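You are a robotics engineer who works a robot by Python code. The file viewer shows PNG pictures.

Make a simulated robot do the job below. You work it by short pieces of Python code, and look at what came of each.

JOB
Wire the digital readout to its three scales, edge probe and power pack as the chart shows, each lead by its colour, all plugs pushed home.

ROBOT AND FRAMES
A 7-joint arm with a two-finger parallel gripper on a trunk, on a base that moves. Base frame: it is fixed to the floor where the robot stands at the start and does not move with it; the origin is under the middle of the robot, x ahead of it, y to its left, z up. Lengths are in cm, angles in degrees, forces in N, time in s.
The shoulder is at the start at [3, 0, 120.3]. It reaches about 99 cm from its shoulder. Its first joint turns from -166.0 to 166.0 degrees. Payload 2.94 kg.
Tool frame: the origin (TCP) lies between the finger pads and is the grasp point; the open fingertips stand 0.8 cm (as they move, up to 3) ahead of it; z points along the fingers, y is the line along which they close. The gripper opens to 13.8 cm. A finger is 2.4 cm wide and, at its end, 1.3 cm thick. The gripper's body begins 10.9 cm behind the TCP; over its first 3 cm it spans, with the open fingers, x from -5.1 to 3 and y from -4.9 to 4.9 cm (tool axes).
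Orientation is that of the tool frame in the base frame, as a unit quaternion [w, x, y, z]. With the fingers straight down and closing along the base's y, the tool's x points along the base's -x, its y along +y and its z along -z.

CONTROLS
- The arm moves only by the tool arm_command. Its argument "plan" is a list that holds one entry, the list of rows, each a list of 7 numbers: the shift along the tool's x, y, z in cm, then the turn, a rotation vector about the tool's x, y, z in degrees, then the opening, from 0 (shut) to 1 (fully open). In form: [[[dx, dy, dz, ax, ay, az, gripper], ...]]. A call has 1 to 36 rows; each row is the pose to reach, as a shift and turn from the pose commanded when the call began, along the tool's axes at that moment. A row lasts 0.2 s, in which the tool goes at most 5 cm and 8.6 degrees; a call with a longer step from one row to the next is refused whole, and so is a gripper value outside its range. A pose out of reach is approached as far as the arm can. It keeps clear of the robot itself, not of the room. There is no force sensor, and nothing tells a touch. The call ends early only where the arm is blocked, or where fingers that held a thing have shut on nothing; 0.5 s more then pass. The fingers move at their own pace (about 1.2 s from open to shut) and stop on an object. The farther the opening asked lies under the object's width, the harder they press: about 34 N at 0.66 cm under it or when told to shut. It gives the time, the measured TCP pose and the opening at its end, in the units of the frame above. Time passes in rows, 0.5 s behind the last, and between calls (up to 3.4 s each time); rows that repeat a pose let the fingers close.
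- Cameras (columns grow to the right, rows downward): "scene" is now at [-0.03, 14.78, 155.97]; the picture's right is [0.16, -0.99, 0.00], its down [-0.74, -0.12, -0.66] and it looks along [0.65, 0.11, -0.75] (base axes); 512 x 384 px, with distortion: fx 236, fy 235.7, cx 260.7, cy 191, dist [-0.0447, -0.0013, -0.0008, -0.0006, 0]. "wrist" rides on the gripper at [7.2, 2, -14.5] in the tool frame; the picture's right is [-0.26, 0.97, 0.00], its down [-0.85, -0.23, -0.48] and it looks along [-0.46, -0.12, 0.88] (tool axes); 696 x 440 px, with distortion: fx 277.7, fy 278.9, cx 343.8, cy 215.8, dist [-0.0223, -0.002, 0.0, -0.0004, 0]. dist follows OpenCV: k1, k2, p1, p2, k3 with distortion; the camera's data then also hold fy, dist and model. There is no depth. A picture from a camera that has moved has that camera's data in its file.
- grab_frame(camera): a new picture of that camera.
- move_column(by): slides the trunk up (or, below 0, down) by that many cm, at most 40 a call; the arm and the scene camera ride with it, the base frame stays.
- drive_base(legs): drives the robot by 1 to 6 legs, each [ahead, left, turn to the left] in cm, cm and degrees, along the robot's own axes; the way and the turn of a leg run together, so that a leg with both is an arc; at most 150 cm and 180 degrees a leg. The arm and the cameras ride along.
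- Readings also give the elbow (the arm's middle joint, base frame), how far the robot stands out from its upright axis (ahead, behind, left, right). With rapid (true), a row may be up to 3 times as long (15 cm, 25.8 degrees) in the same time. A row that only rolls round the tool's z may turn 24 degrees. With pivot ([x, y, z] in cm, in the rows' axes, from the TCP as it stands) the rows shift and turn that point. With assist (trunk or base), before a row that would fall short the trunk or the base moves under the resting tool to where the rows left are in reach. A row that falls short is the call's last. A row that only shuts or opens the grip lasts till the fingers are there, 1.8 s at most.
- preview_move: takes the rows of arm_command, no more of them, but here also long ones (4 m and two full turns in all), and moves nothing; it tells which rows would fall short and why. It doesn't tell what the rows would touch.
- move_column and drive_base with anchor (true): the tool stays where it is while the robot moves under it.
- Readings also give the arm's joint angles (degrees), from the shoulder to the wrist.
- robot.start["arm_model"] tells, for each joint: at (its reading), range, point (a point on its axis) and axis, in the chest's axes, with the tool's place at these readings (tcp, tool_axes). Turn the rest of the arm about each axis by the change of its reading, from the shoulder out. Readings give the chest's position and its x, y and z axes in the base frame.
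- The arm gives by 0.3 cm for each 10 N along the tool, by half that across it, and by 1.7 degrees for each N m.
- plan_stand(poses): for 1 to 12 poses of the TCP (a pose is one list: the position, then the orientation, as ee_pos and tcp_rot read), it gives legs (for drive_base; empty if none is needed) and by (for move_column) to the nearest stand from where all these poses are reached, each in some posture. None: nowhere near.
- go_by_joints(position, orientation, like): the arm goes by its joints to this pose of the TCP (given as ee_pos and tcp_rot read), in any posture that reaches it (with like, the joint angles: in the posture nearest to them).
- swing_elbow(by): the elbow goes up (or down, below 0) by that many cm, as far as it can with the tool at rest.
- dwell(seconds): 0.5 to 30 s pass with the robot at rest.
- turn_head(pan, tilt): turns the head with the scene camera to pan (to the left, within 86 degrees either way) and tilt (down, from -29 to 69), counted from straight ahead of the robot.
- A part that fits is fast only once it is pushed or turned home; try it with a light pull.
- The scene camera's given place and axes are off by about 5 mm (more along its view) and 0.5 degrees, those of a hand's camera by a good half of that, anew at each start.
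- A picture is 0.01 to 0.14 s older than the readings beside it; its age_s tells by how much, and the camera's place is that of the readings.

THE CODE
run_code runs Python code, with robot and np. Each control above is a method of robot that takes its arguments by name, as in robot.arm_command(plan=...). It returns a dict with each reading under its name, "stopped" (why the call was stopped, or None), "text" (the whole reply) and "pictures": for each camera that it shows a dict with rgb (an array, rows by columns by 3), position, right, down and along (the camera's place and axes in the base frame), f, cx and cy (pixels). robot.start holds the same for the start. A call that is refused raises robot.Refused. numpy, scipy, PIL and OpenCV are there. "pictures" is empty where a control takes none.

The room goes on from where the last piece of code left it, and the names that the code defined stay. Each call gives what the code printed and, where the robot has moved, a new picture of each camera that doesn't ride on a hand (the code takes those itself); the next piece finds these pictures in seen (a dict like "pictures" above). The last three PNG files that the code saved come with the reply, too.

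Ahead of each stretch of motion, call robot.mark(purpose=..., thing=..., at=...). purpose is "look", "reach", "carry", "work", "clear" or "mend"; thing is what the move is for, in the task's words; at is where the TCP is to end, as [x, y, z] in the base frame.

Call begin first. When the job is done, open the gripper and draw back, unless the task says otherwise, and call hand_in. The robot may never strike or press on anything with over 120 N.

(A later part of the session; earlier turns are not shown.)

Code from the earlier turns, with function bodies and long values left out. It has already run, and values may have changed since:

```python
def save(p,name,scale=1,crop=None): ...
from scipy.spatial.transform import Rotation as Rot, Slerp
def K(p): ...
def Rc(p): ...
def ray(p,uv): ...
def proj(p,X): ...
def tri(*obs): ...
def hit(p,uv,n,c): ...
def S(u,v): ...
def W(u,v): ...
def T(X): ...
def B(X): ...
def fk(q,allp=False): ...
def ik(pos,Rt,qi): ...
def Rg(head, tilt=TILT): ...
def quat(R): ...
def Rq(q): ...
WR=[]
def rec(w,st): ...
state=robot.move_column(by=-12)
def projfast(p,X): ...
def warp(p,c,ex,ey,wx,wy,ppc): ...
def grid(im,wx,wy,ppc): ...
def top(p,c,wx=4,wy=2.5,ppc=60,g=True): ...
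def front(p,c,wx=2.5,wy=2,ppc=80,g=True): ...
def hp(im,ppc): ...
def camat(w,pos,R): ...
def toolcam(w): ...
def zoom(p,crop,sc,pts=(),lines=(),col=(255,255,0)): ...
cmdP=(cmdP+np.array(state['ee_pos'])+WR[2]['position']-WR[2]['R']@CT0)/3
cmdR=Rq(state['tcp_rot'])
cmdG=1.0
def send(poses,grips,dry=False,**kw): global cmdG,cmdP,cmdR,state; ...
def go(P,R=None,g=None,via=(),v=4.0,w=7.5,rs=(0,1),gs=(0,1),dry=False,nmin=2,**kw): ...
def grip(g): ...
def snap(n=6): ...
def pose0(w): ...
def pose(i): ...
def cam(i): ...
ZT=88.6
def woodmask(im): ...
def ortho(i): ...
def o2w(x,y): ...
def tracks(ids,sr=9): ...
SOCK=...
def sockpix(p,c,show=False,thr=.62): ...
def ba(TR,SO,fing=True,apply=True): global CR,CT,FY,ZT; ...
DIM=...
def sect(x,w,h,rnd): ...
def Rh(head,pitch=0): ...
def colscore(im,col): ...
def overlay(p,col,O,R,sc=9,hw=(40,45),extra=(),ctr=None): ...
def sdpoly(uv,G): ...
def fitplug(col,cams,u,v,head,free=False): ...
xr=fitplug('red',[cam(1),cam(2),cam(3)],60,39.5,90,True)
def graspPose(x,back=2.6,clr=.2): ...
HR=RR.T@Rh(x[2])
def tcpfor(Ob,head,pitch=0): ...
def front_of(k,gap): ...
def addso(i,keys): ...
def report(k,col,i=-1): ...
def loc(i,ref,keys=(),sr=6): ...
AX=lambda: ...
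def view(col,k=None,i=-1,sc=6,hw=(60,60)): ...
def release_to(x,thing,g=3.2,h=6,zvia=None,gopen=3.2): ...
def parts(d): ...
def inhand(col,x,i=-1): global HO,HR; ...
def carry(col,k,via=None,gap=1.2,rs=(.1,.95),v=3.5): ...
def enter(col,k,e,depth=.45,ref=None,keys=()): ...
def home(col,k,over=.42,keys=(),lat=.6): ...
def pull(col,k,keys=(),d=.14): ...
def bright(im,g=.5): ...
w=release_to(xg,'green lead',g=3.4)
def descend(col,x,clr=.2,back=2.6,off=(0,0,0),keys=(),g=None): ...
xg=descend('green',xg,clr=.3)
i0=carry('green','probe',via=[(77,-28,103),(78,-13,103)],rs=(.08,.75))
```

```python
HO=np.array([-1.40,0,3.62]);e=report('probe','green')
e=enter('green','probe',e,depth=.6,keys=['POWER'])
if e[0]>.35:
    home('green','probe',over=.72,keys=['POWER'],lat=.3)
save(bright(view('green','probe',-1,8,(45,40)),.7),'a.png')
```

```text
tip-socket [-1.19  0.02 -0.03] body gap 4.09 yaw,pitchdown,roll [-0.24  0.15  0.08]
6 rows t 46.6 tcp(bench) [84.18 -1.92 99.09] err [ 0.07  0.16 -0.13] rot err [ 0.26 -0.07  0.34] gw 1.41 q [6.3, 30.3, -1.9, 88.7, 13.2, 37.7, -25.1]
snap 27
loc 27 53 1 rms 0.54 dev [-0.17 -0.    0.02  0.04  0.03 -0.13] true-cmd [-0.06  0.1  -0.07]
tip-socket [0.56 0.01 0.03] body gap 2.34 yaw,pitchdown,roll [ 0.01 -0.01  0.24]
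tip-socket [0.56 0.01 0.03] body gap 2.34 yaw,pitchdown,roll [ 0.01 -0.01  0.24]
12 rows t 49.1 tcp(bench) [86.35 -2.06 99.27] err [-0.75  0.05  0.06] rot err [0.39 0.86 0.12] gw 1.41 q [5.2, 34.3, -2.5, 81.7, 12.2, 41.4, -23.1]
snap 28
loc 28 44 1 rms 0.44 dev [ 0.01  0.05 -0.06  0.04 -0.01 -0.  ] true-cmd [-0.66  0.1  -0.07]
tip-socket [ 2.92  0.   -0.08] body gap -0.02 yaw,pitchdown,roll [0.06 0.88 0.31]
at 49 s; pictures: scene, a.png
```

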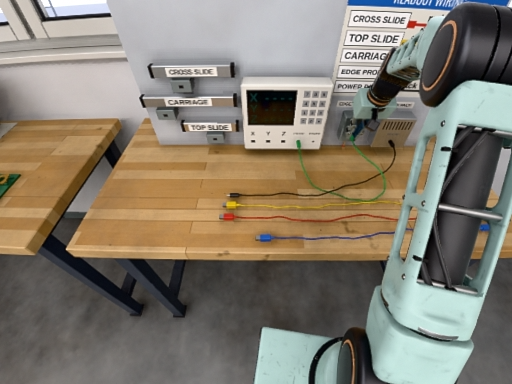

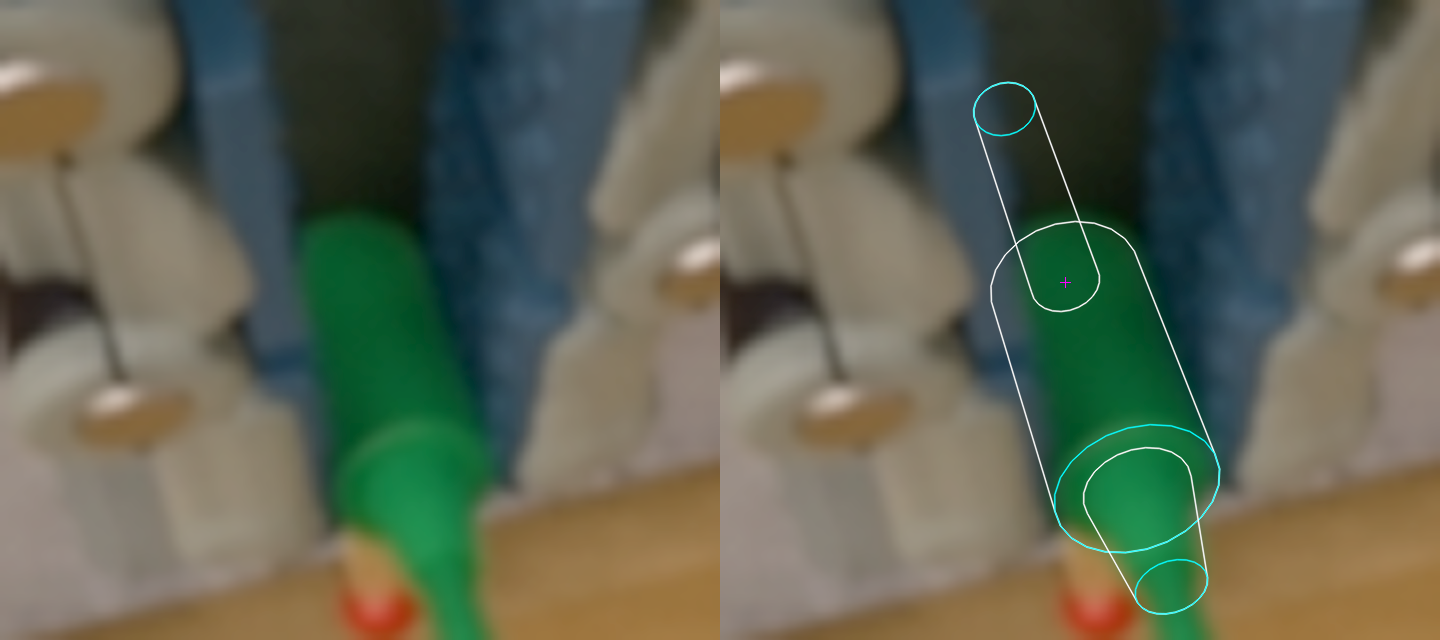

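```python
pull('green','probe',['POWER'],d=.12)
def scene_avg(n=8):
    ss=[robot.grab_frame(camera='scene')['pictures']['scene'] for i in range(n)];s=dict(ss[-1]);s['rgb']=np.mean([x['rgb'] for x in ss],0).round().astype(np.uint8);return s
s=scene_avg()
xy=fitplug('yellow',[cam(1),cam(2)],64.3,39,90);xys=fitplug('yellow',[s],*xy);xks=fitplug('black',[s],68.5,38.5,90)
xk=xks+(xy-xys)*[1,1,0];print(xk)
save(top(s,(68,12,ZT+.5),50,22,14,False),'a.png');save(top(s,(66,36,ZT+.7),8,6,60),'b.png')
ch=B((18.4,27,108.3))
for k,p,h in [('blkL',(68,37,88.6),90),('POWER',(86,10.6,94),0),('cross',(88,52.5,113),0),('carr',(88,60,104),0),('blueL',(52.9,27.5,88.6),90),('blueR',(55.6,-36,88.6),-90),('yelR',(65,-26,88.6),-90)]:
    R=Rg(h);q,e=ik(B(p)-3*R[:,2]-ch,R,np.array([0,45,0,80,0,50,0.]));print(k,q.round(0),round(e,2))
```

```text
4 rows t 50.1 tcp(bench) [86.32 -2.06 99.23] err [0.   0.05 0.02] rot err [0.07 0.08 0.17] gw 1.41 q [5.5, 33.5, -2.3, 83.1, 12.5, 40.0, -23.6]
snap 29
loc 29 66 1 rms 0.39 dev [-0.03  0.09 -0.1   0.07  0.04  0.01] true-cmd [ 0.04  0.1  -0.1 ]
tip-socket [ 2.88  0.01 -0.03] body gap 0.02 yaw,pitchdown,roll [0.07 0.11 0.2 ]
yellow fit [64.26 38.78 89.6 ] rms 0.078
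yellow fit [64.59 38.58 87.8 ] rms 0.073
black fit [68.08 38.07 94.57] rms 0.144
[67.75 38.27 94.57]
blkL [   4.   28.   13.  108.   26.   48. -110.] 0.0
POWER [ 10.  33.   3.  88.   9.  35. -23.] 0.0
cross [-35.  39.  -0.  47. -11.  72.  27.] 0.0
carr [-41.  46.  -1.  49. -13.  64.  35.] 0.0
blueL [  16.   12.    5.  133.   31.   48. -134.] 0.0
blueR [ 39.  47. -12.  74.  -8.  39.  40.] 0.0
yelR [ 25.  45. -13.  78. -13.  42.  57.] 0.0
at 50 s; pictures: scene, a.png, b.png
```

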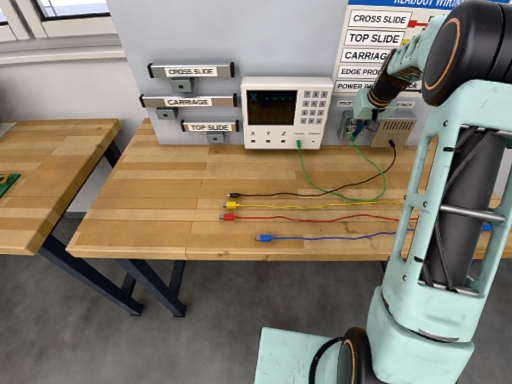

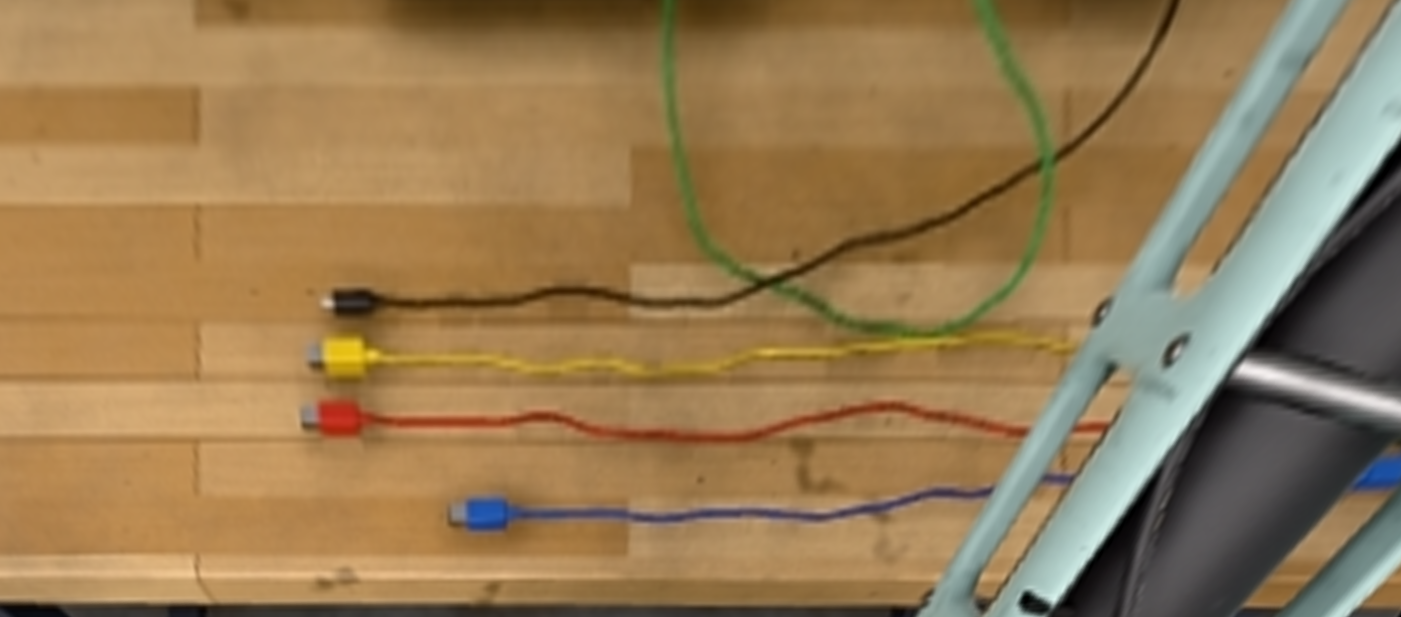

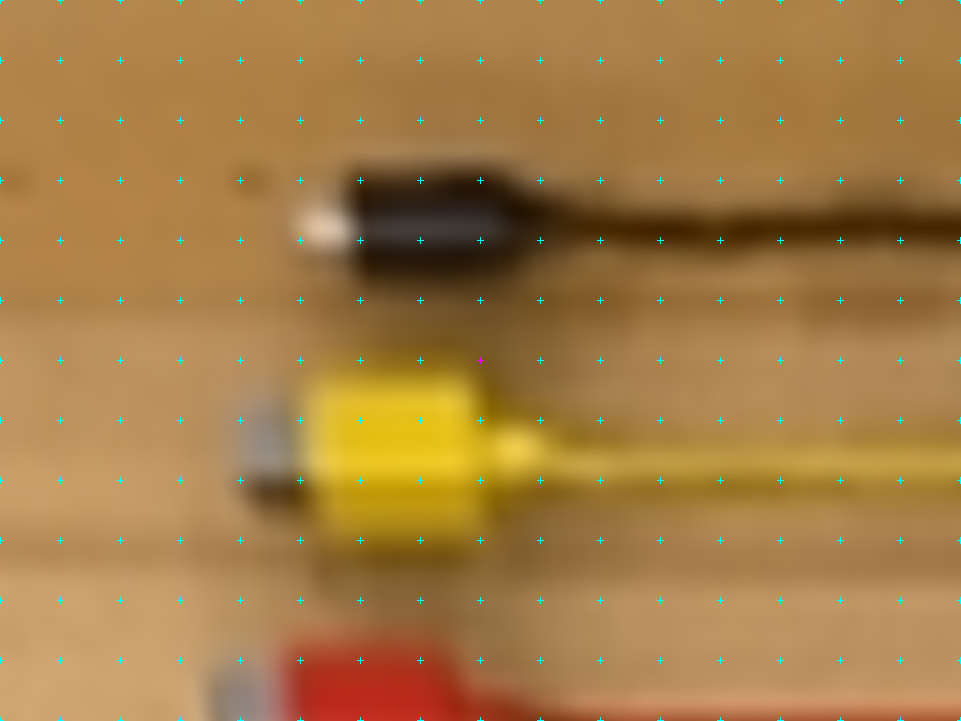

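```python
xk=np.array([68.0,38.3,90.])
robot.mark(purpose='clear',thing='green lead',at=list(cmdP-3.5*cmdR[:,2]));grip(3.2/13.8);snap();iG2=len(WR)-1
P,R=graspPose(xk);robot.mark(purpose='reach',thing='black lead',at=list(P))
sh=B((0,13,0));Pu=P+[0,0,8]-sh
go(Pu,R,2.7/13.8,via=[cmdP-7*cmdR[:,2]-B((2,0,0)),Pu+B((0,-8,5))],rs=(.15,.97),gs=(.3,1));snap();iA=len(WR)-1
st0=state
state=robot.drive_base(legs=[[float(sh[0]+.03),float(sh[1]),0]]);print(state['text'])
def chest(st): return np.array(st['chest position']),np.array(st['chest axes']).T
(c0,A0),(c1,A1)=chest(st0),chest(state);dR=Rot.from_matrix(A1@A0.T).as_matrix();cmdP=c1+dR@(cmdP-c0);cmdR=dR@cmdR
w=snap();loc(iG2,[29],['POWER']);loc(iA,[3,4],['X','Y','Z']);loc(-1,[1,2,3,iA],['X'],sr=8)
xk=fitplug('black',[cam(-1)],*xk)
save(w['rgb'][::-1,::-1],'b.png',2)
save(bright(np.vstack([overlay(cam(10),'green',B(SOCK['PROBE']),Rh(FY),8,(45,30)),overlay(cam(iG2),'green',B(SOCK['probe']),Rh(FY),8,(45,30)),overlay(cam(iA),'green',B(SOCK['PROBE']),Rh(FY),8,(45,30))]),.7),'a.png')
save(overlay(cam(-1),'black',B((*xk[:2],ZT+.69)),Rh(xk[2]),8,(45,45)),'c.png')
```

```text
1 rows t 50.9 tcp(bench) [86.33 -2.01 99.37] err [0.01 0.1  0.16] rot err [0.21 0.07 0.09] gw 3.15 q [5.5, 33.5, -2.3, 83.1, 12.5, 40.0, -23.6]
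snap 30
17 rows t 54.9 tcp(bench) [67.97 22.59 99.53] err [-0.03  0.07  0.16] rot err [-0.08  0.31  0.12] gw 2.69 q [12.0, 21.8, 22.7, 103.6, 19.9, 57.8, -100.7]
snap 31
time_s: 56.7
ee_pos: [61.64, 45.5, 99.53]
tcp_rot: [-0.138, 0.742, -0.634, -0.166]
gripper_width: 2.69
joint angles: [12.1, 21.7, 22.6, 103.6, 19.9, 57.9, -100.7]
elbow: [33.26, 26.85, 140.59]
trunk travel left (down, up): [-30.4, 15.0]
robot x, y, heading: [14.04, 28.95, -0.1]
stands out: [53.8, 28.3, 28.3, 28.3]
chest position: [14.09, 29.14, 108.38]
chest axes: [[1.0, 0.0017, 0.0001], [-0.0017, 1.0, 0.0001], [-0.0001, -0.0001, 1.0]]
head pan, tilt: [9.1, 48.4]
snap 32
loc 30 62 1 rms 0.39 dev [ 0.02  0.03 -0.09 -0.    0.01  0.04] true-cmd [0.06 0.06 0.02]
loc 31 45 3 rms 0.6 dev [-0.09 -0.01 -0.02 -0.01 -0.04  0.05] true-cmd [-0.04  0.08  0.12]
loc 32 34 1 rms 0.6 dev [-0.06  0.05 -0.01 -0.02 -0.02  0.03] true-cmd [ 0.04 -0.13  0.21]
black fit [67.94 38.24 92.01] rms 0.144
at 57 s; pictures: scene, b.png, a.png, c.png
```

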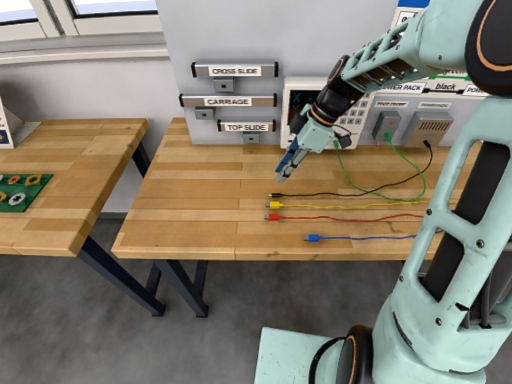

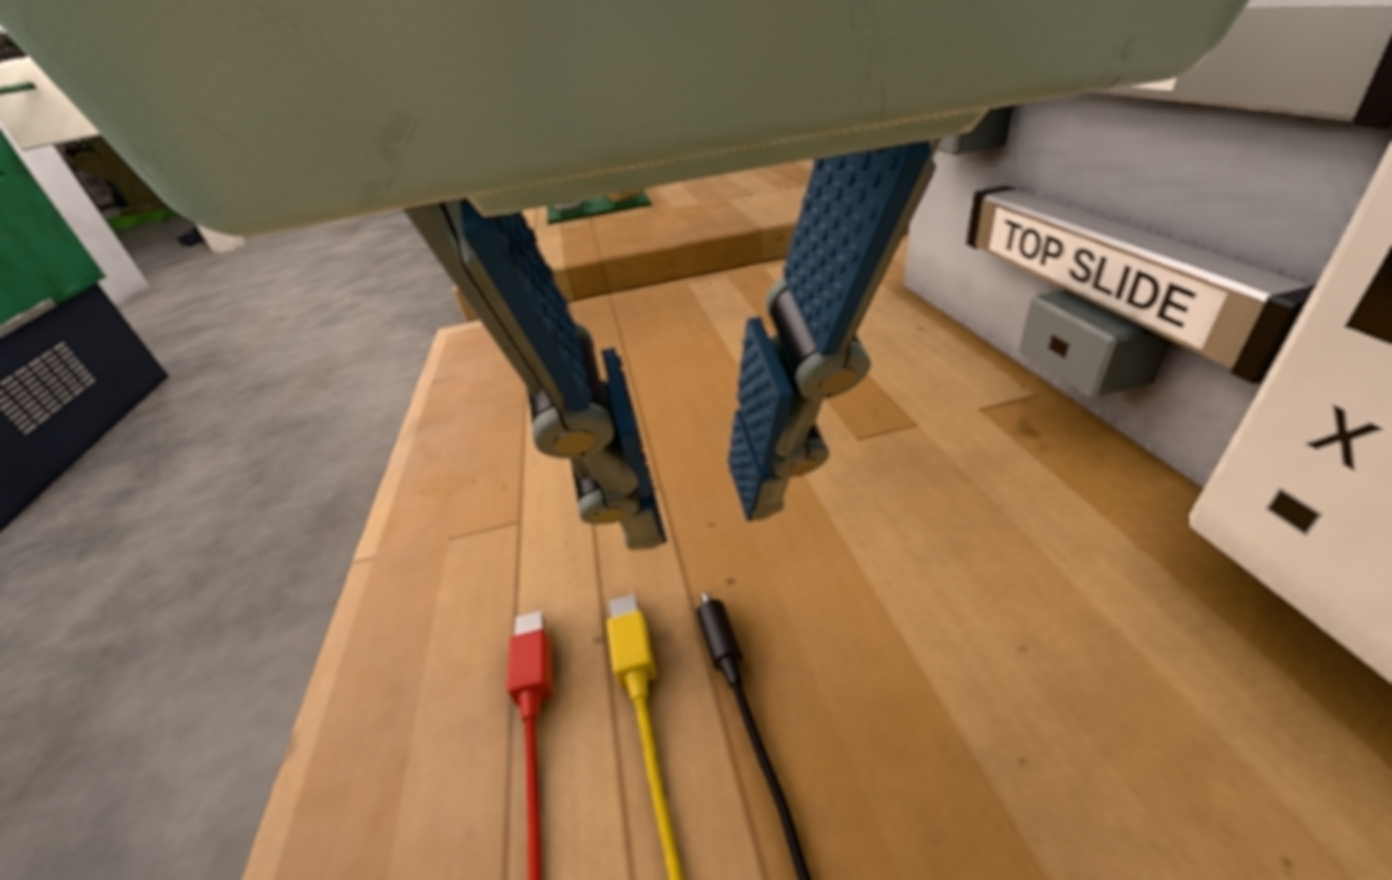

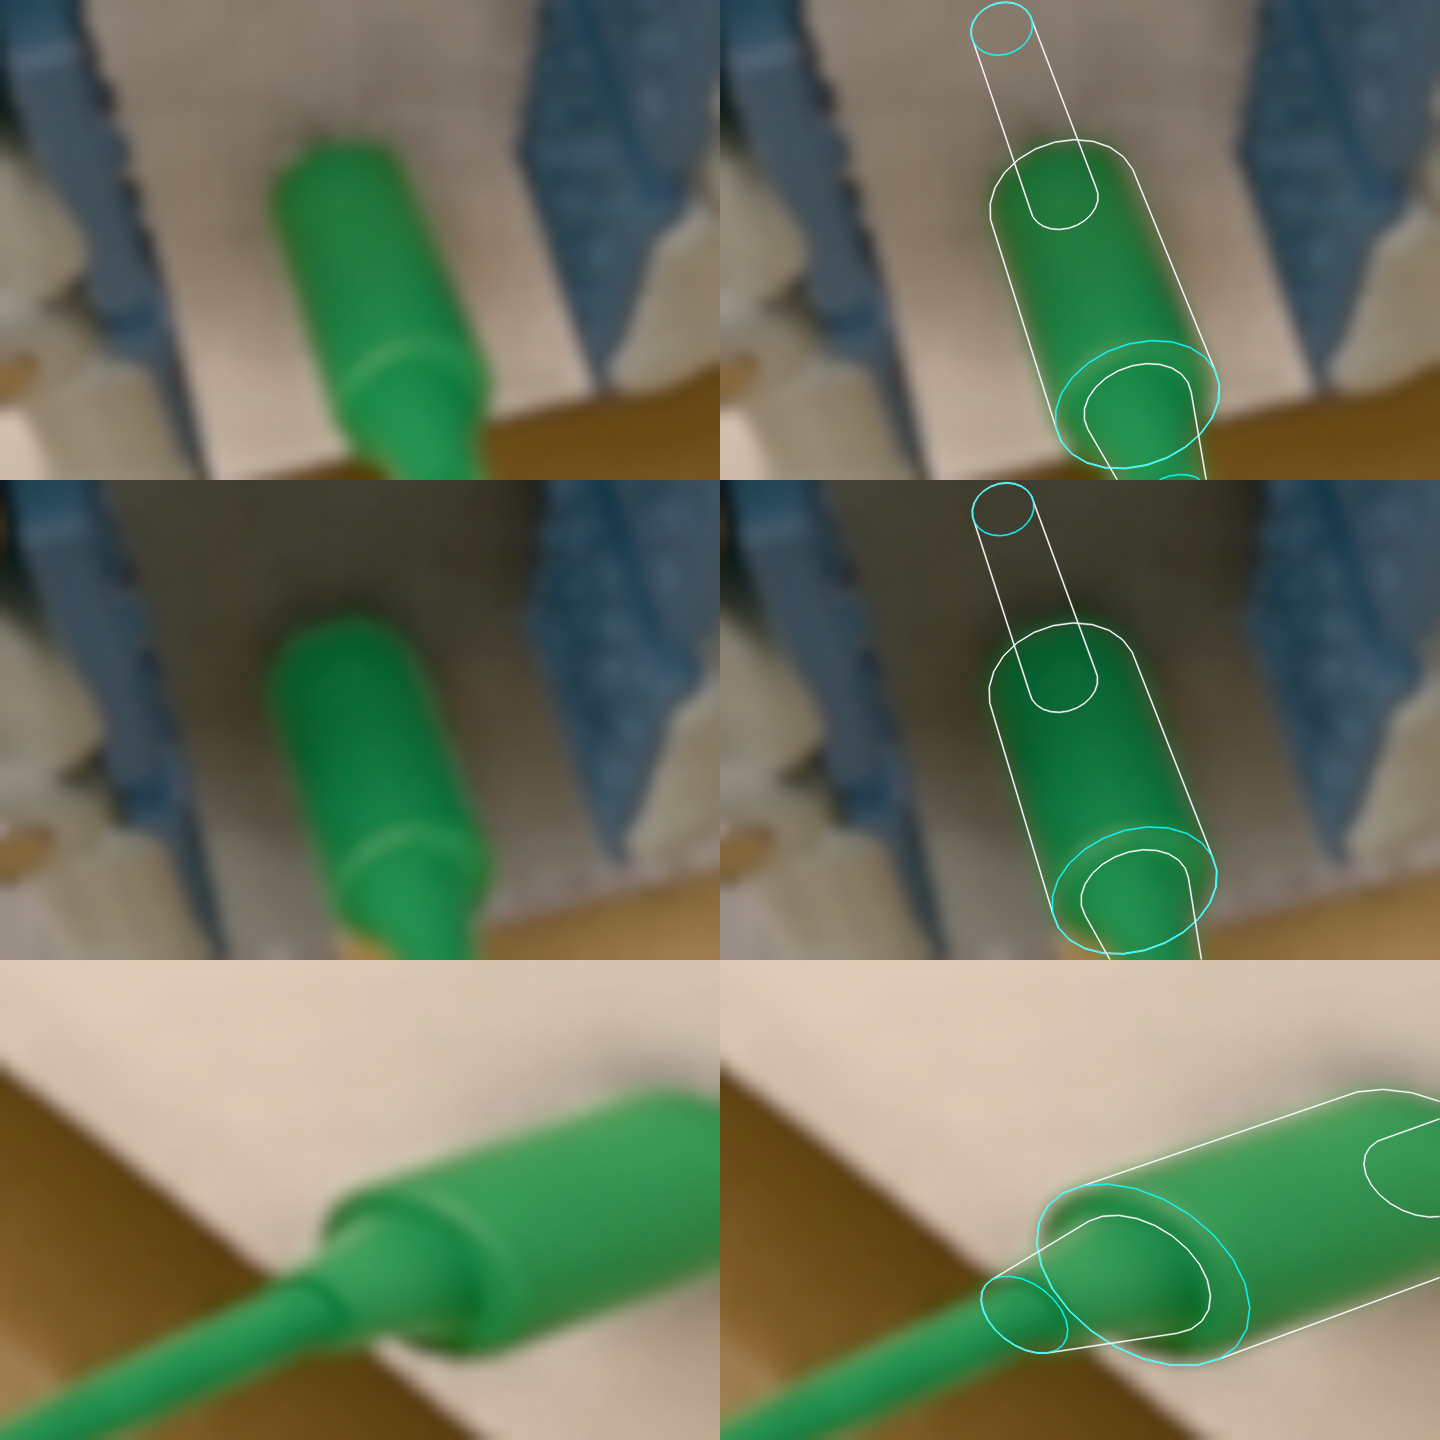

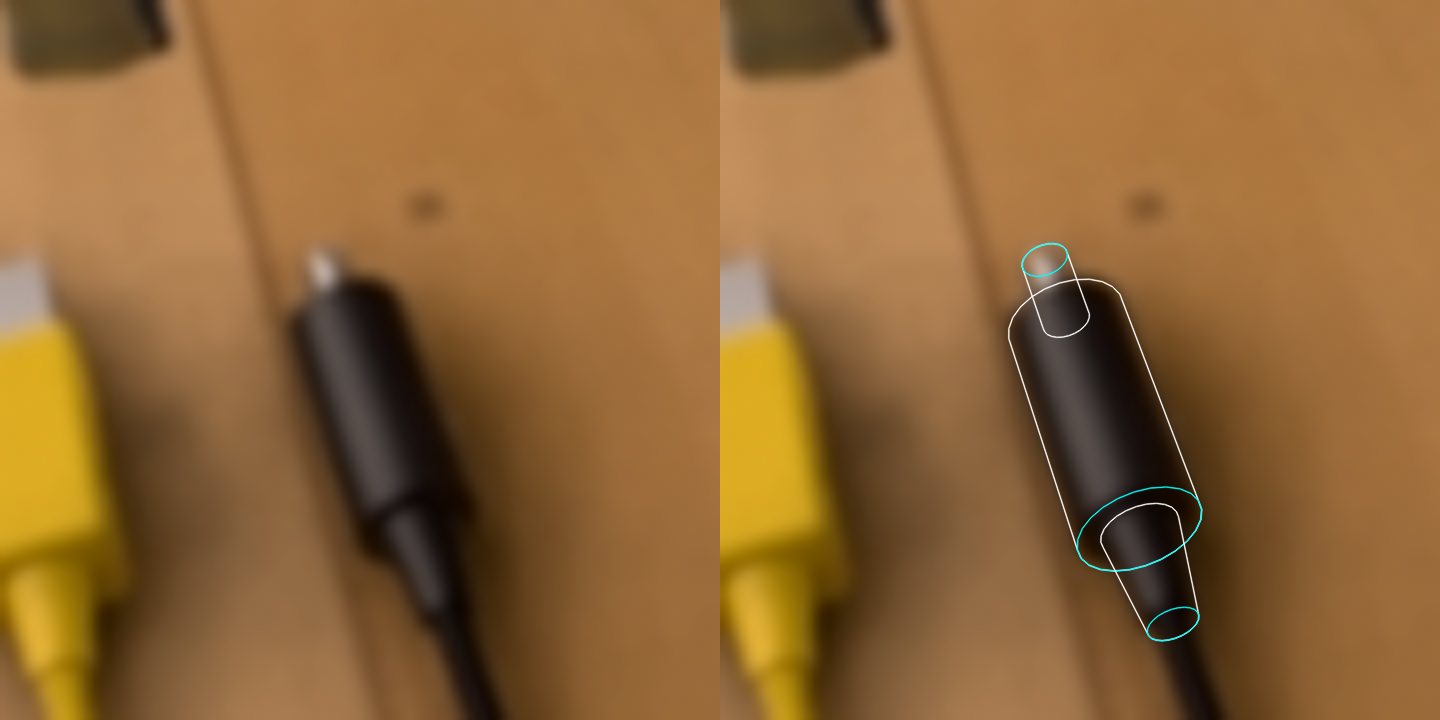

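```python
cmdP=cmdP+B((.06,-.2,.09))
SOCK['top']=np.array([89.5,45.,94.2]);addso(32,['X','top']);addso(31,['X','Y','Z','top'])
xk[2]=91.3
xk=descend('black',xk,clr=.15,keys=['X'])
```

```text
X [87.94 31.42 94.13] size 1.3666666666666667 1.0
top [89.5  44.51 93.91] size 1.2666666666666666 0.9
X [87.94 31.41 94.14] size 1.3333333333333333 0.9666666666666667
Y [87.9  26.2  94.14] size 1.3666666666666667 0.9666666666666667
Z [87.85 21.   94.14] size 1.3666666666666667 1.0
top [89.5  44.21 93.9 ] size 1.2333333333333334 0.9
6 rows t 58.3 tcp(bench) [67.93 35.62 91.45] err [-0.03  0.25  0.13] rot err [0.21 0.26 0.07] gw 2.69 q [11.7, 29.6, 22.7, 107.5, 19.2, 47.5, -105.1]
snap 33
loc 33 36 0 rms 0.47 dev [-0.01 -0.05  0.03  0.01 -0.01 -0.  ] true-cmd [-0.02  0.14  0.17]
black fit [67.94 38.15 91.72] rms 0.34
plug in tool [-1.17 -0.07  3.72] [-0.91  0.01  0.42] yaw off 0.5 corner h 0.32
at 58 s; pictures: scene, a.png
```

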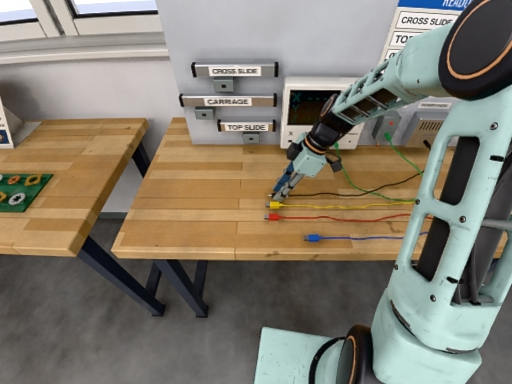

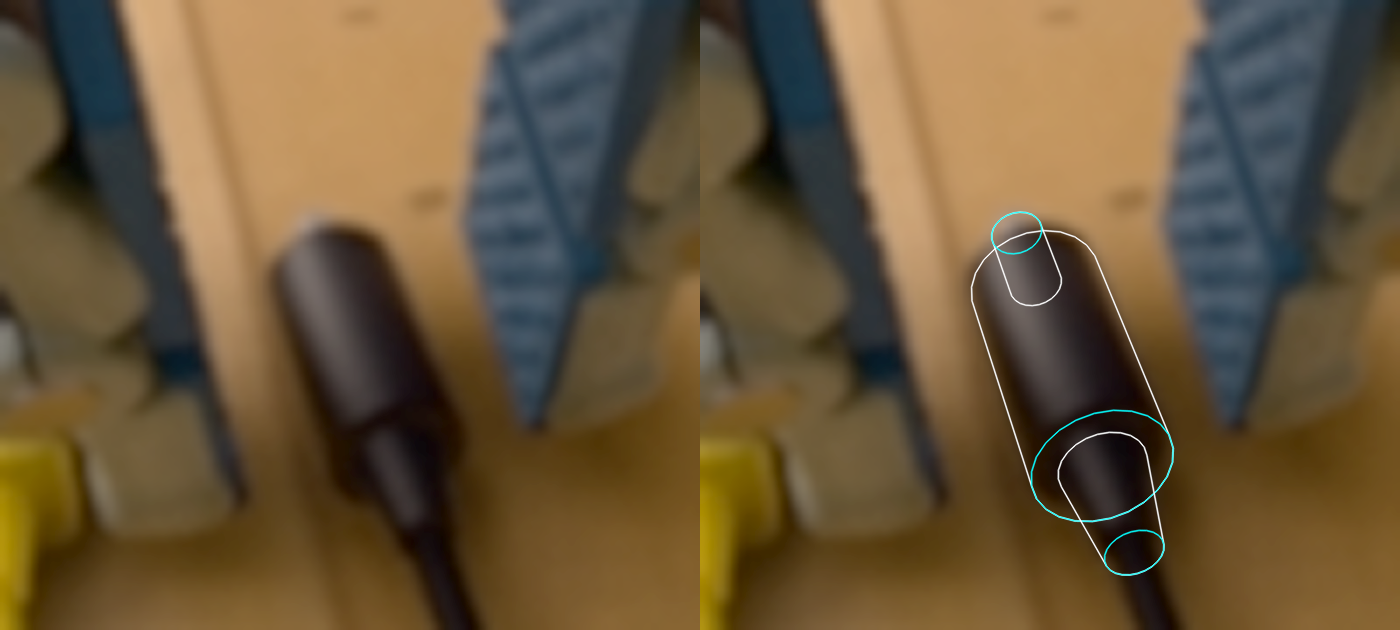

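```python
xk[1]=38.27
def carry(col,k,x,via=None,gap=1.2,rs=(.1,.95),v=3.5,dz=0,lift=6,app=(5,0,-.5),keys=()):
    global HO
    i=len(WR)-1
    if dz: send([(cmdP+[0,0,dz],cmdR)]*2,[cmdG,0.])
    else: grip(0.0)
    snap();i0=len(WR)-1;loc(-1,[i],keys);inhand(col,x);HO=HO+.04*HR[:,2]
    P,R=tcpfor(front_of(k,DIM[col]['tl']+gap),FY);P=P-B((0,.1,0));robot.mark(purpose='carry',thing=col+' lead',at=list(P))
    go(P,R,via=[cmdP+[0,0,lift],*([B(a) for a in via] if via else []),P-B(app)],rs=rs,v=v);w=snap();return i0
i0=carry('black','POWER',xk,via=[(72,28,102),(76,16,103)],dz=-.14,rs=(.08,.8),app=(4.5,0,-2));loc(-1,[6,9,26],['X','Y','Z']);e=report('POWER','black')
save(bright(np.vstack([view('black',None,i0,8,(45,35)),view('black','POWER',-1,8,(45,45))]),.7),'a.png');save(WR[-1]['rgb'][::-1,::-1],'b.png',2)
```

```text
2 rows t 59.1 tcp(bench) [67.95 35.61 91.34] err [-0.01  0.24  0.16] rot err [0.21 0.26 0.07] gw 1.38 q [11.7, 29.8, 22.7, 107.6, 19.2, 47.3, -105.1]
snap 34
loc 34 60 0 rms 0.52 dev [-0.1  -0.11 -0.03 -0.02 -0.03  0.03] true-cmd [-0.07  0.17  0.16]
plug in tool [-1.31 -0.11  3.62] [-0.91  0.01  0.42] yaw off 0.5 corner h 0.17
19 rows t 63.3 tcp(bench) [83.03 10.7  96.89] err [0.08 0.18 0.07] rot err [-0.2   0.   -0.24] gw 1.38 q [7.4, 30.2, -0.8, 92.9, 13.0, 33.3, -25.7]
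snap 35
loc 35 48 3 rms 0.45 dev [-0.04  0.05 -0.03  0.04  0.01 -0.03] true-cmd [ 0.07  0.15 -0.01]
tip-socket [-1.13  0.02 -0.02] body gap 2.03 yaw,pitchdown,roll [-0.32  0.14 -0.14]
at 63 s; pictures: scene, a.png, b.png
```

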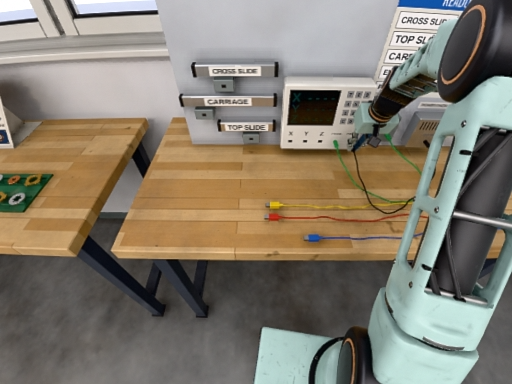

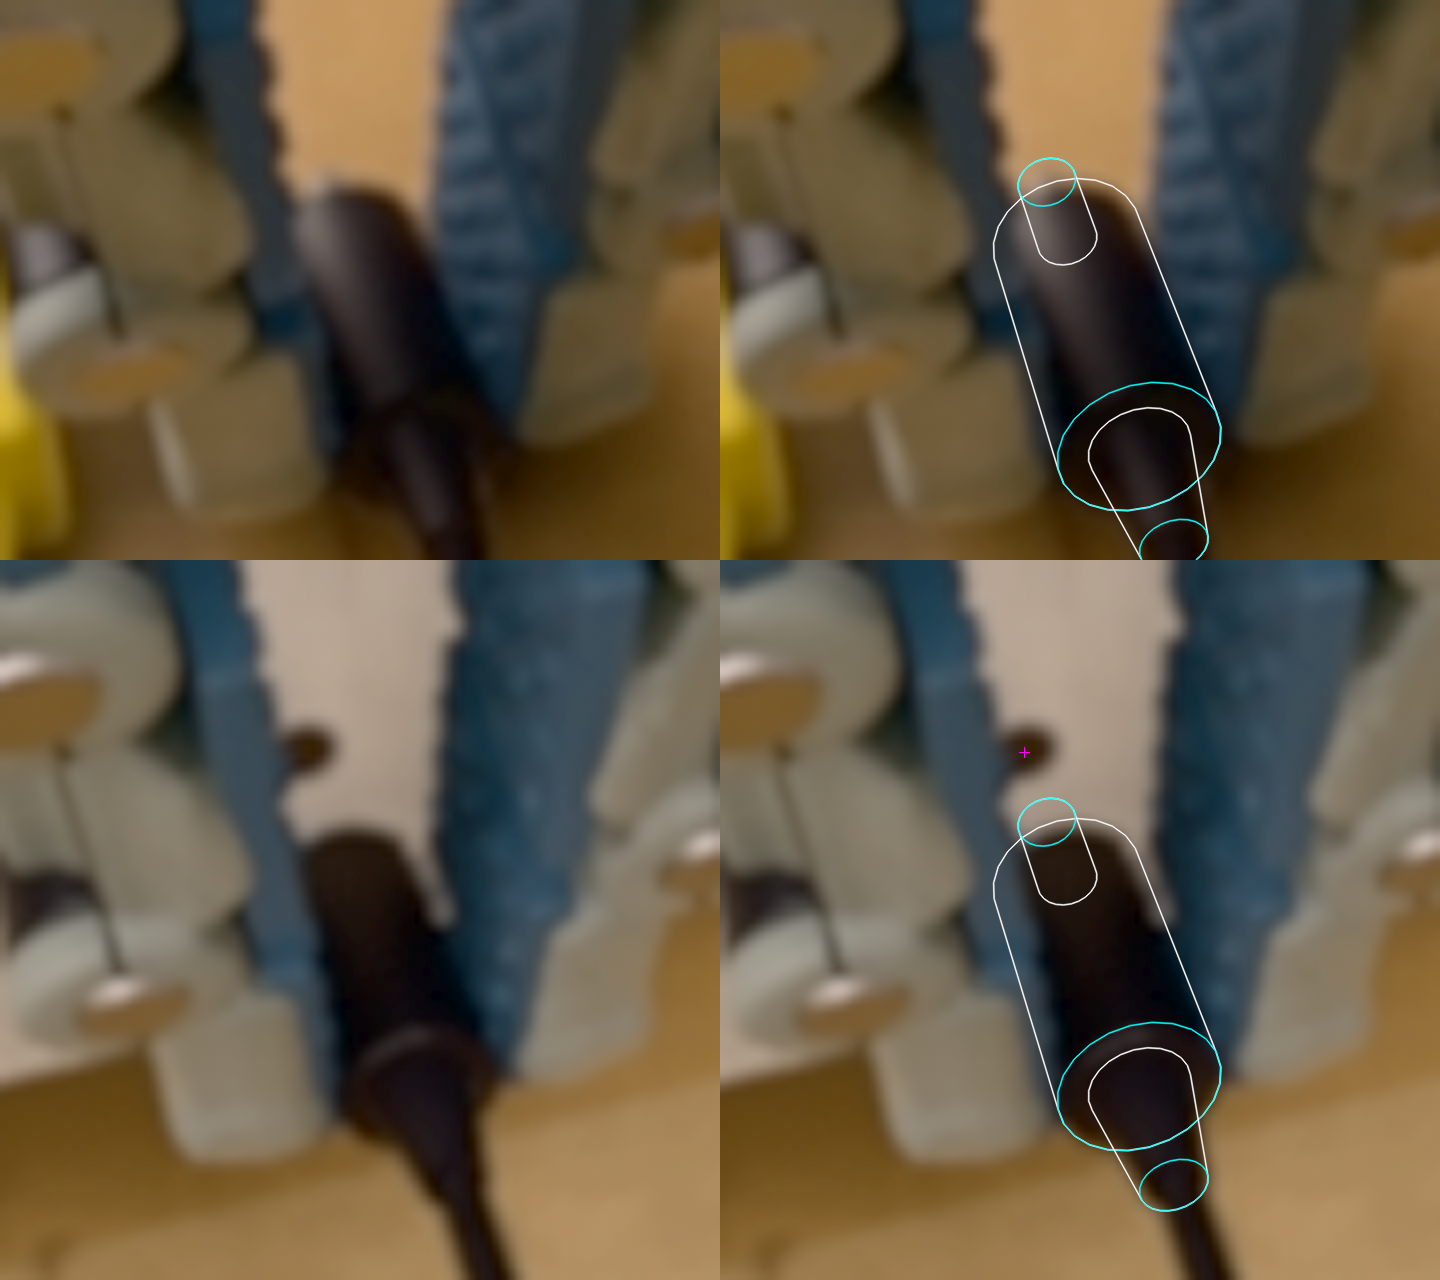

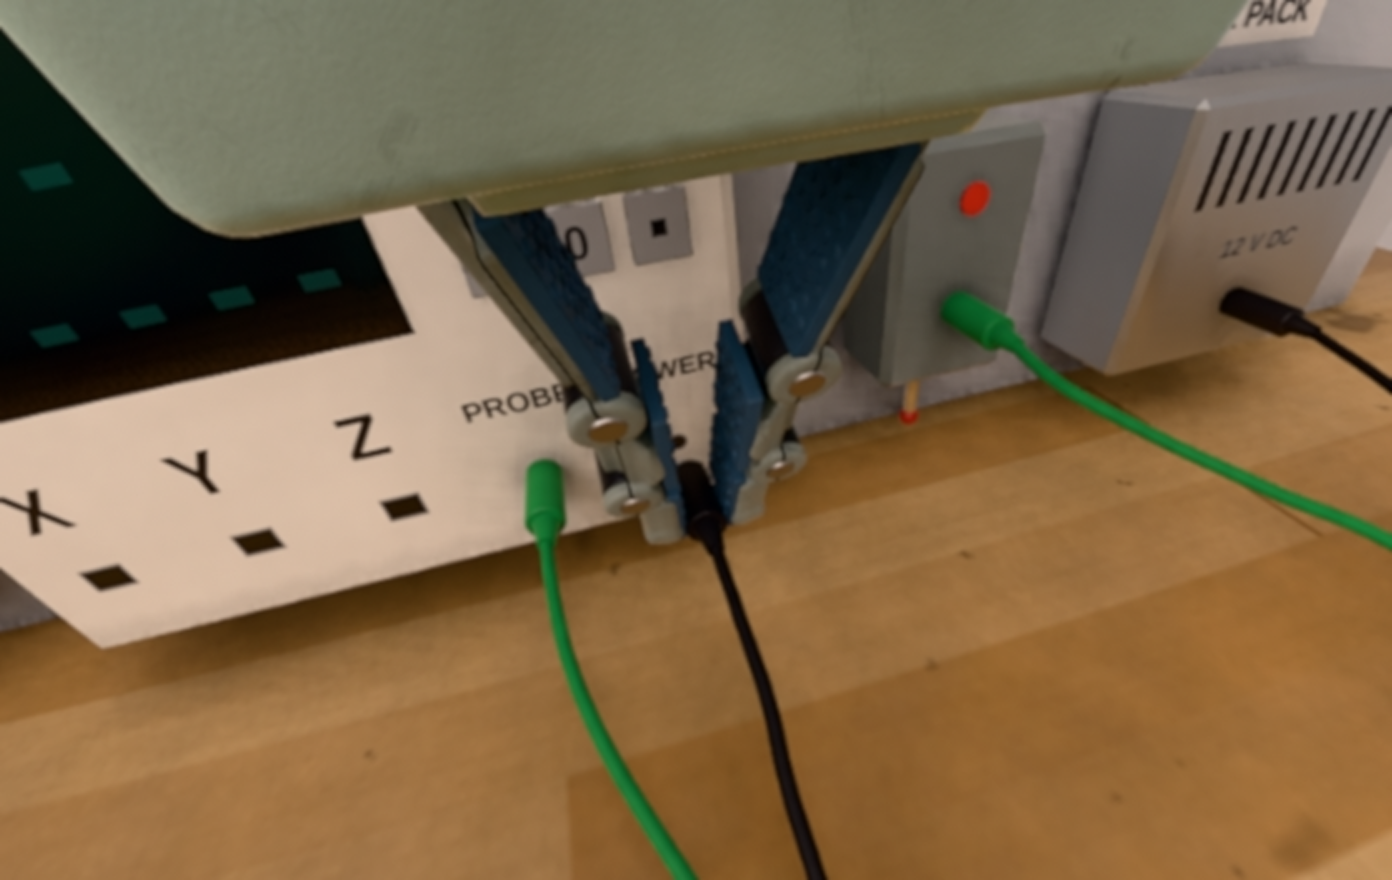

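```python
HO=np.array([-1.31,0,3.62]);e=report('POWER','black');e[1]-=.05
e=enter('black','POWER',e,depth=.5,keys=['X','Y','Z'])
if e[0]>.25:
    home('black','POWER',over=.85,keys=['X','Y','Z'],lat=.3)
save(bright(view('black','POWER',-1,8,(45,40)),.6),'a.png')
```

```text
tip-socket [-1.14  0.02 -0.06] body gap 2.04 yaw,pitchdown,roll [-0.32  0.14 -0.14]
6 rows t 64.7 tcp(bench) [84.4  10.56 97.1 ] err [-0.18  0.02  0.23] rot err [-0.1   0.22 -0.1 ] gw 1.38 q [6.7, 32.2, -1.1, 89.4, 12.5, 35.0, -24.6]
snap 36
loc 36 52 3 rms 0.53 dev [ 0.04  0.11 -0.07  0.03 -0.   -0.07] true-cmd [-0.21  0.12  0.08]
tip-socket [0.21 0.01 0.08] body gap 0.69 yaw,pitchdown,roll [-0.32  0.3  -0.14]
at 65 s; pictures: scene, a.png
```

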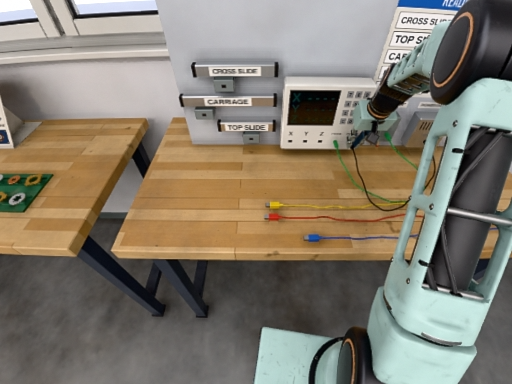

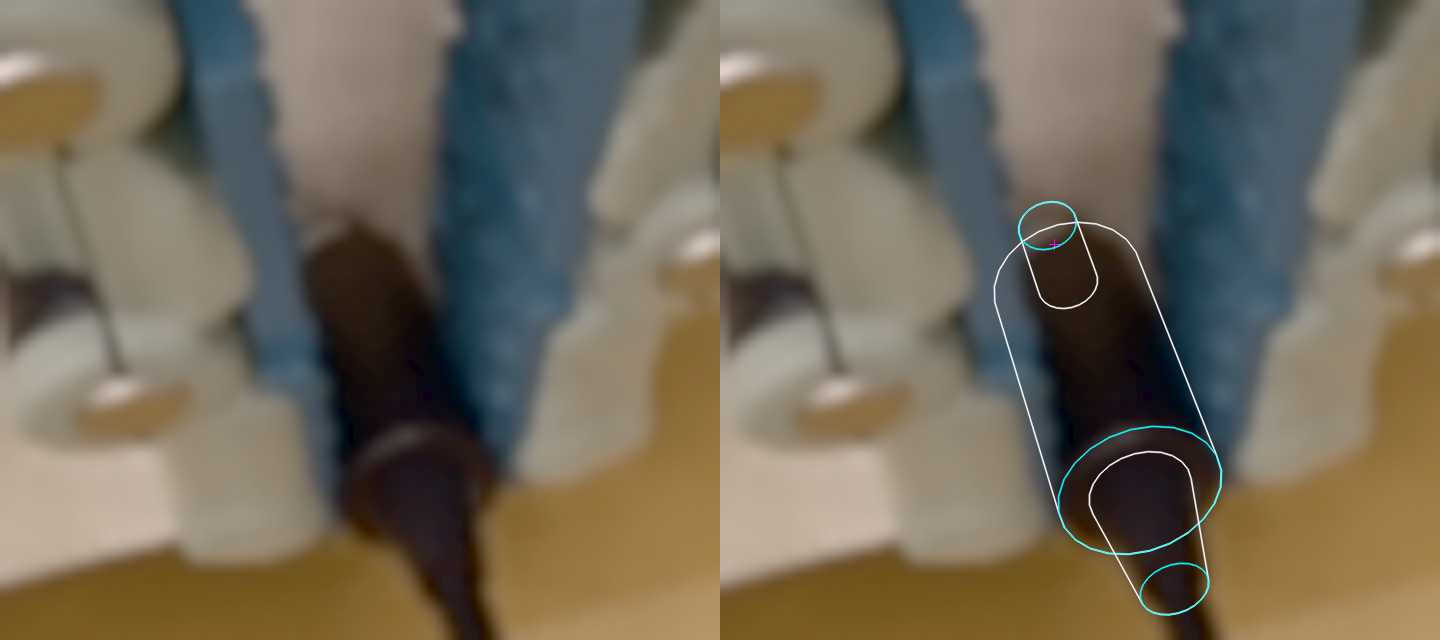

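```python
e=home('black','POWER',over=.85,keys=['X','Y','Z'],lat=1.3)
save(bright(np.vstack([view('black','POWER',35,8,(45,35)),view('black','POWER',-1,8,(45,35))]),.6),'a.png')
```

```text
tip-socket [0.21 0.01 0.08] body gap 0.69 yaw,pitchdown,roll [-0.32  0.3  -0.14]
7 rows t 66.4 tcp(bench) [85.32 10.72 96.87] err [-0.59  0.21  0.1 ] rot err [ 0.01  1.16 -0.21] gw 1.38 q [6.1, 34.2, -1.6, 86.0, 11.9, 37.3, -23.6]
snap 37
loc 37 46 3 rms 0.49 dev [-0.07  0.02  0.02 -0.02  0.01  0.01] true-cmd [-0.69  0.12  0.1 ]
tip-socket [ 1.02  0.01 -0.05] body gap -0.12 yaw,pitchdown,roll [-0.21  1.19 -0.  ]
at 66 s; pictures: scene, a.png
```

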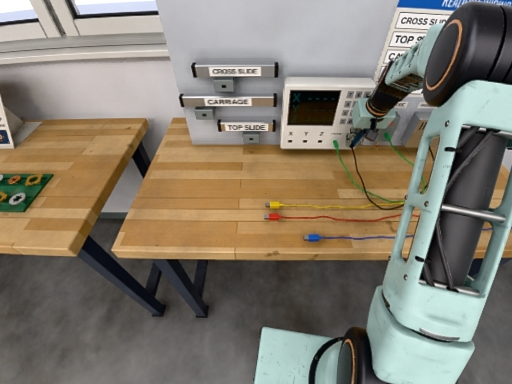

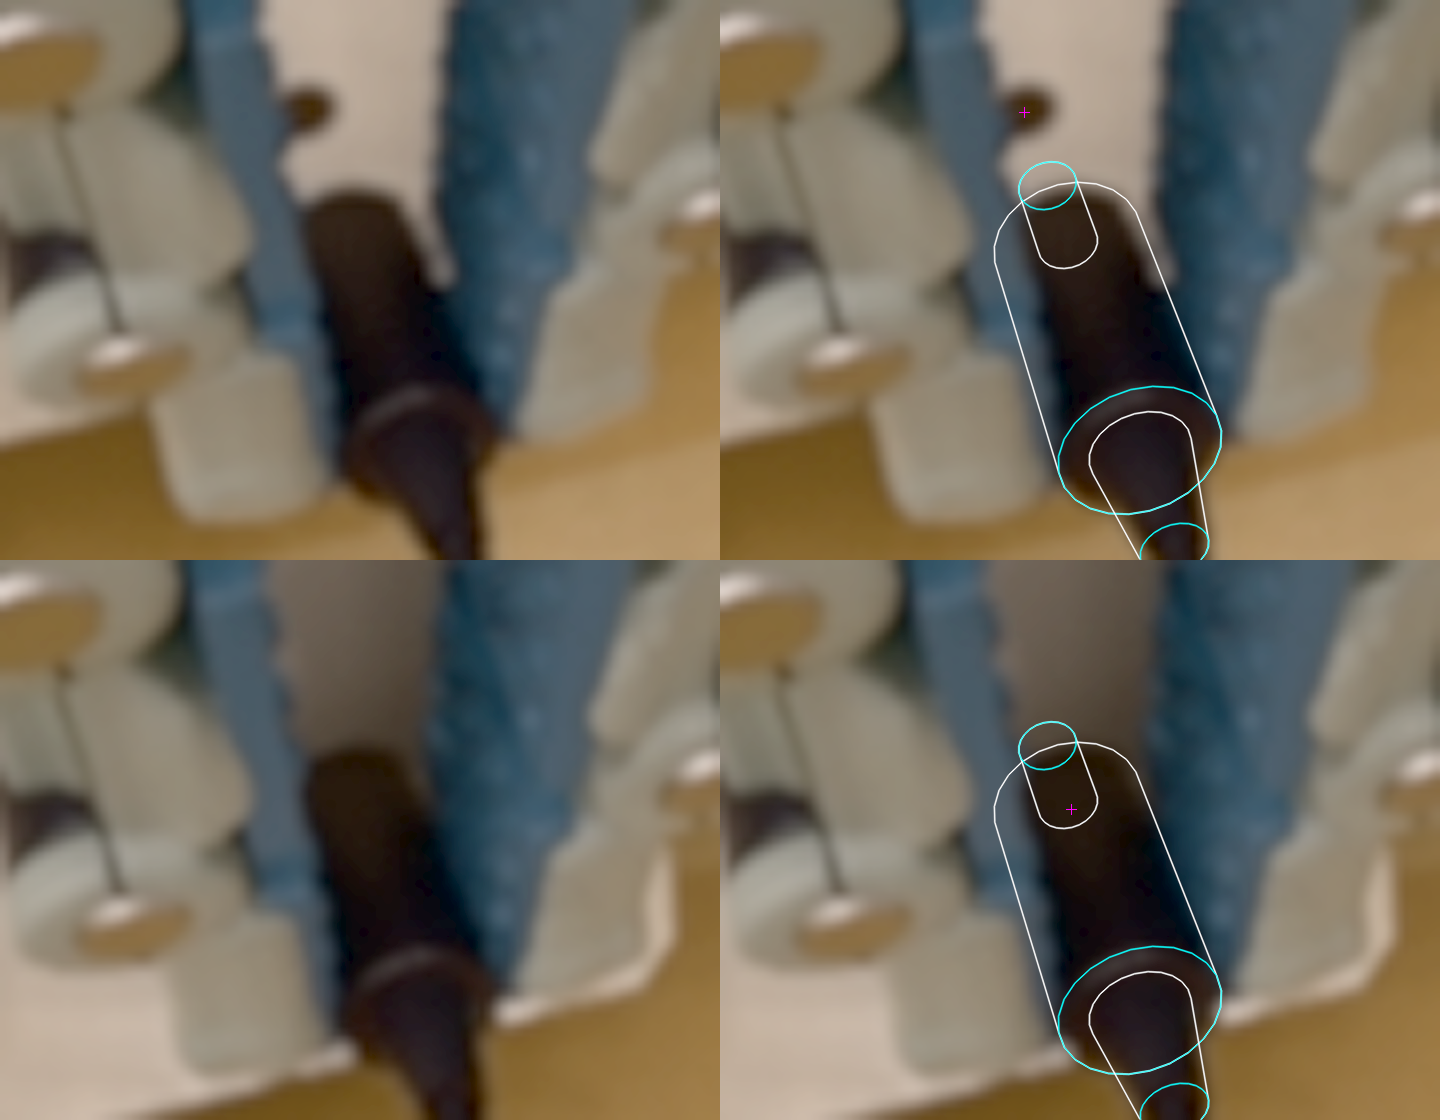

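```python
e=pull('black','POWER',['X','Y','Z'],d=.12)
print(fitplug('yellow',[cam(2),cam(32)],*xy,True));print(fitplug('red',[cam(2),cam(32),cam(33)],*xr[:3],True))
xyr=fitplug('yellow',[cam(1),cam(2)],65,-27.5,-90)
if e[0]>.95:
    w=release_to(xyr,'yellow lead',g=3.2,gopen=2.8,zvia=106);loc(-1,[2,14,11])
    xyr=fitplug('yellow',[cam(-1)],*xyr)
    save(overlay(cam(-1),'yellow',B((*xyr[:2],ZT+.6)),Rh(xyr[2]),8,(45,45)),'a.png');save(w['rgb'][::-1,::-1],'b.png',2)
    s=scene_avg();save(s,'c.png',5,(230,90,512,270))
```

```text
4 rows t 67.4 tcp(bench) [85.14 10.61 96.78] err [0.04 0.1  0.01] rot err [-0.19  0.12 -0.24] gw 1.38 q [6.5, 33.1, -1.2, 88.0, 12.3, 35.2, -24.2]
snap 38
loc 38 70 3 rms 0.44 dev [0.08 0.02 0.01 0.03 0.05 0.06] true-cmd [0.06 0.12 0.02]
tip-socket [ 1.    0.   -0.07] body gap -0.1 yaw,pitchdown,roll [-0.25  0.16 -0.17]
yellow fit [64.17 38.54 90.59  2.16  1.41  1.48] rms 0.089
[64.17 38.54 90.59  2.16  1.41  1.48]
red fit [59.82 39.11 89.56  2.6   1.48  1.26] rms 0.1
[59.82 39.11 89.56  2.6   1.48  1.26]
yellow fit [ 65.09 -27.14 -88.05] rms 0.076
1 rows t 68.2 tcp(bench) [85.11 10.8  96.75] err [ 0.01  0.29 -0.02] rot err [-0.2  -0.02 -0.23] gw 2.77 q [6.4, 33.1, -1.2, 88.2, 12.3, 35.1, -24.1]
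snap 39
19 rows t 72.5 tcp(bench) [ 65.1  -24.3   97.74] err [0.1  0.05 0.37] rot err [0.13 0.01 0.02] gw 3.14 q [12.8, 42.4, -33.1, 77.1, 6.1, 46.9, 40.8]
snap 40
loc 40 8 0 rms 0.36 dev [-0.    0.02 -0.04  0.    0.01 -0.01] true-cmd [0.08 0.1  0.29]
yellow fit [ 64.92 -27.18 -89.44] rms 0.063
at 72 s; pictures: scene, a.png, b.png, c.png
```

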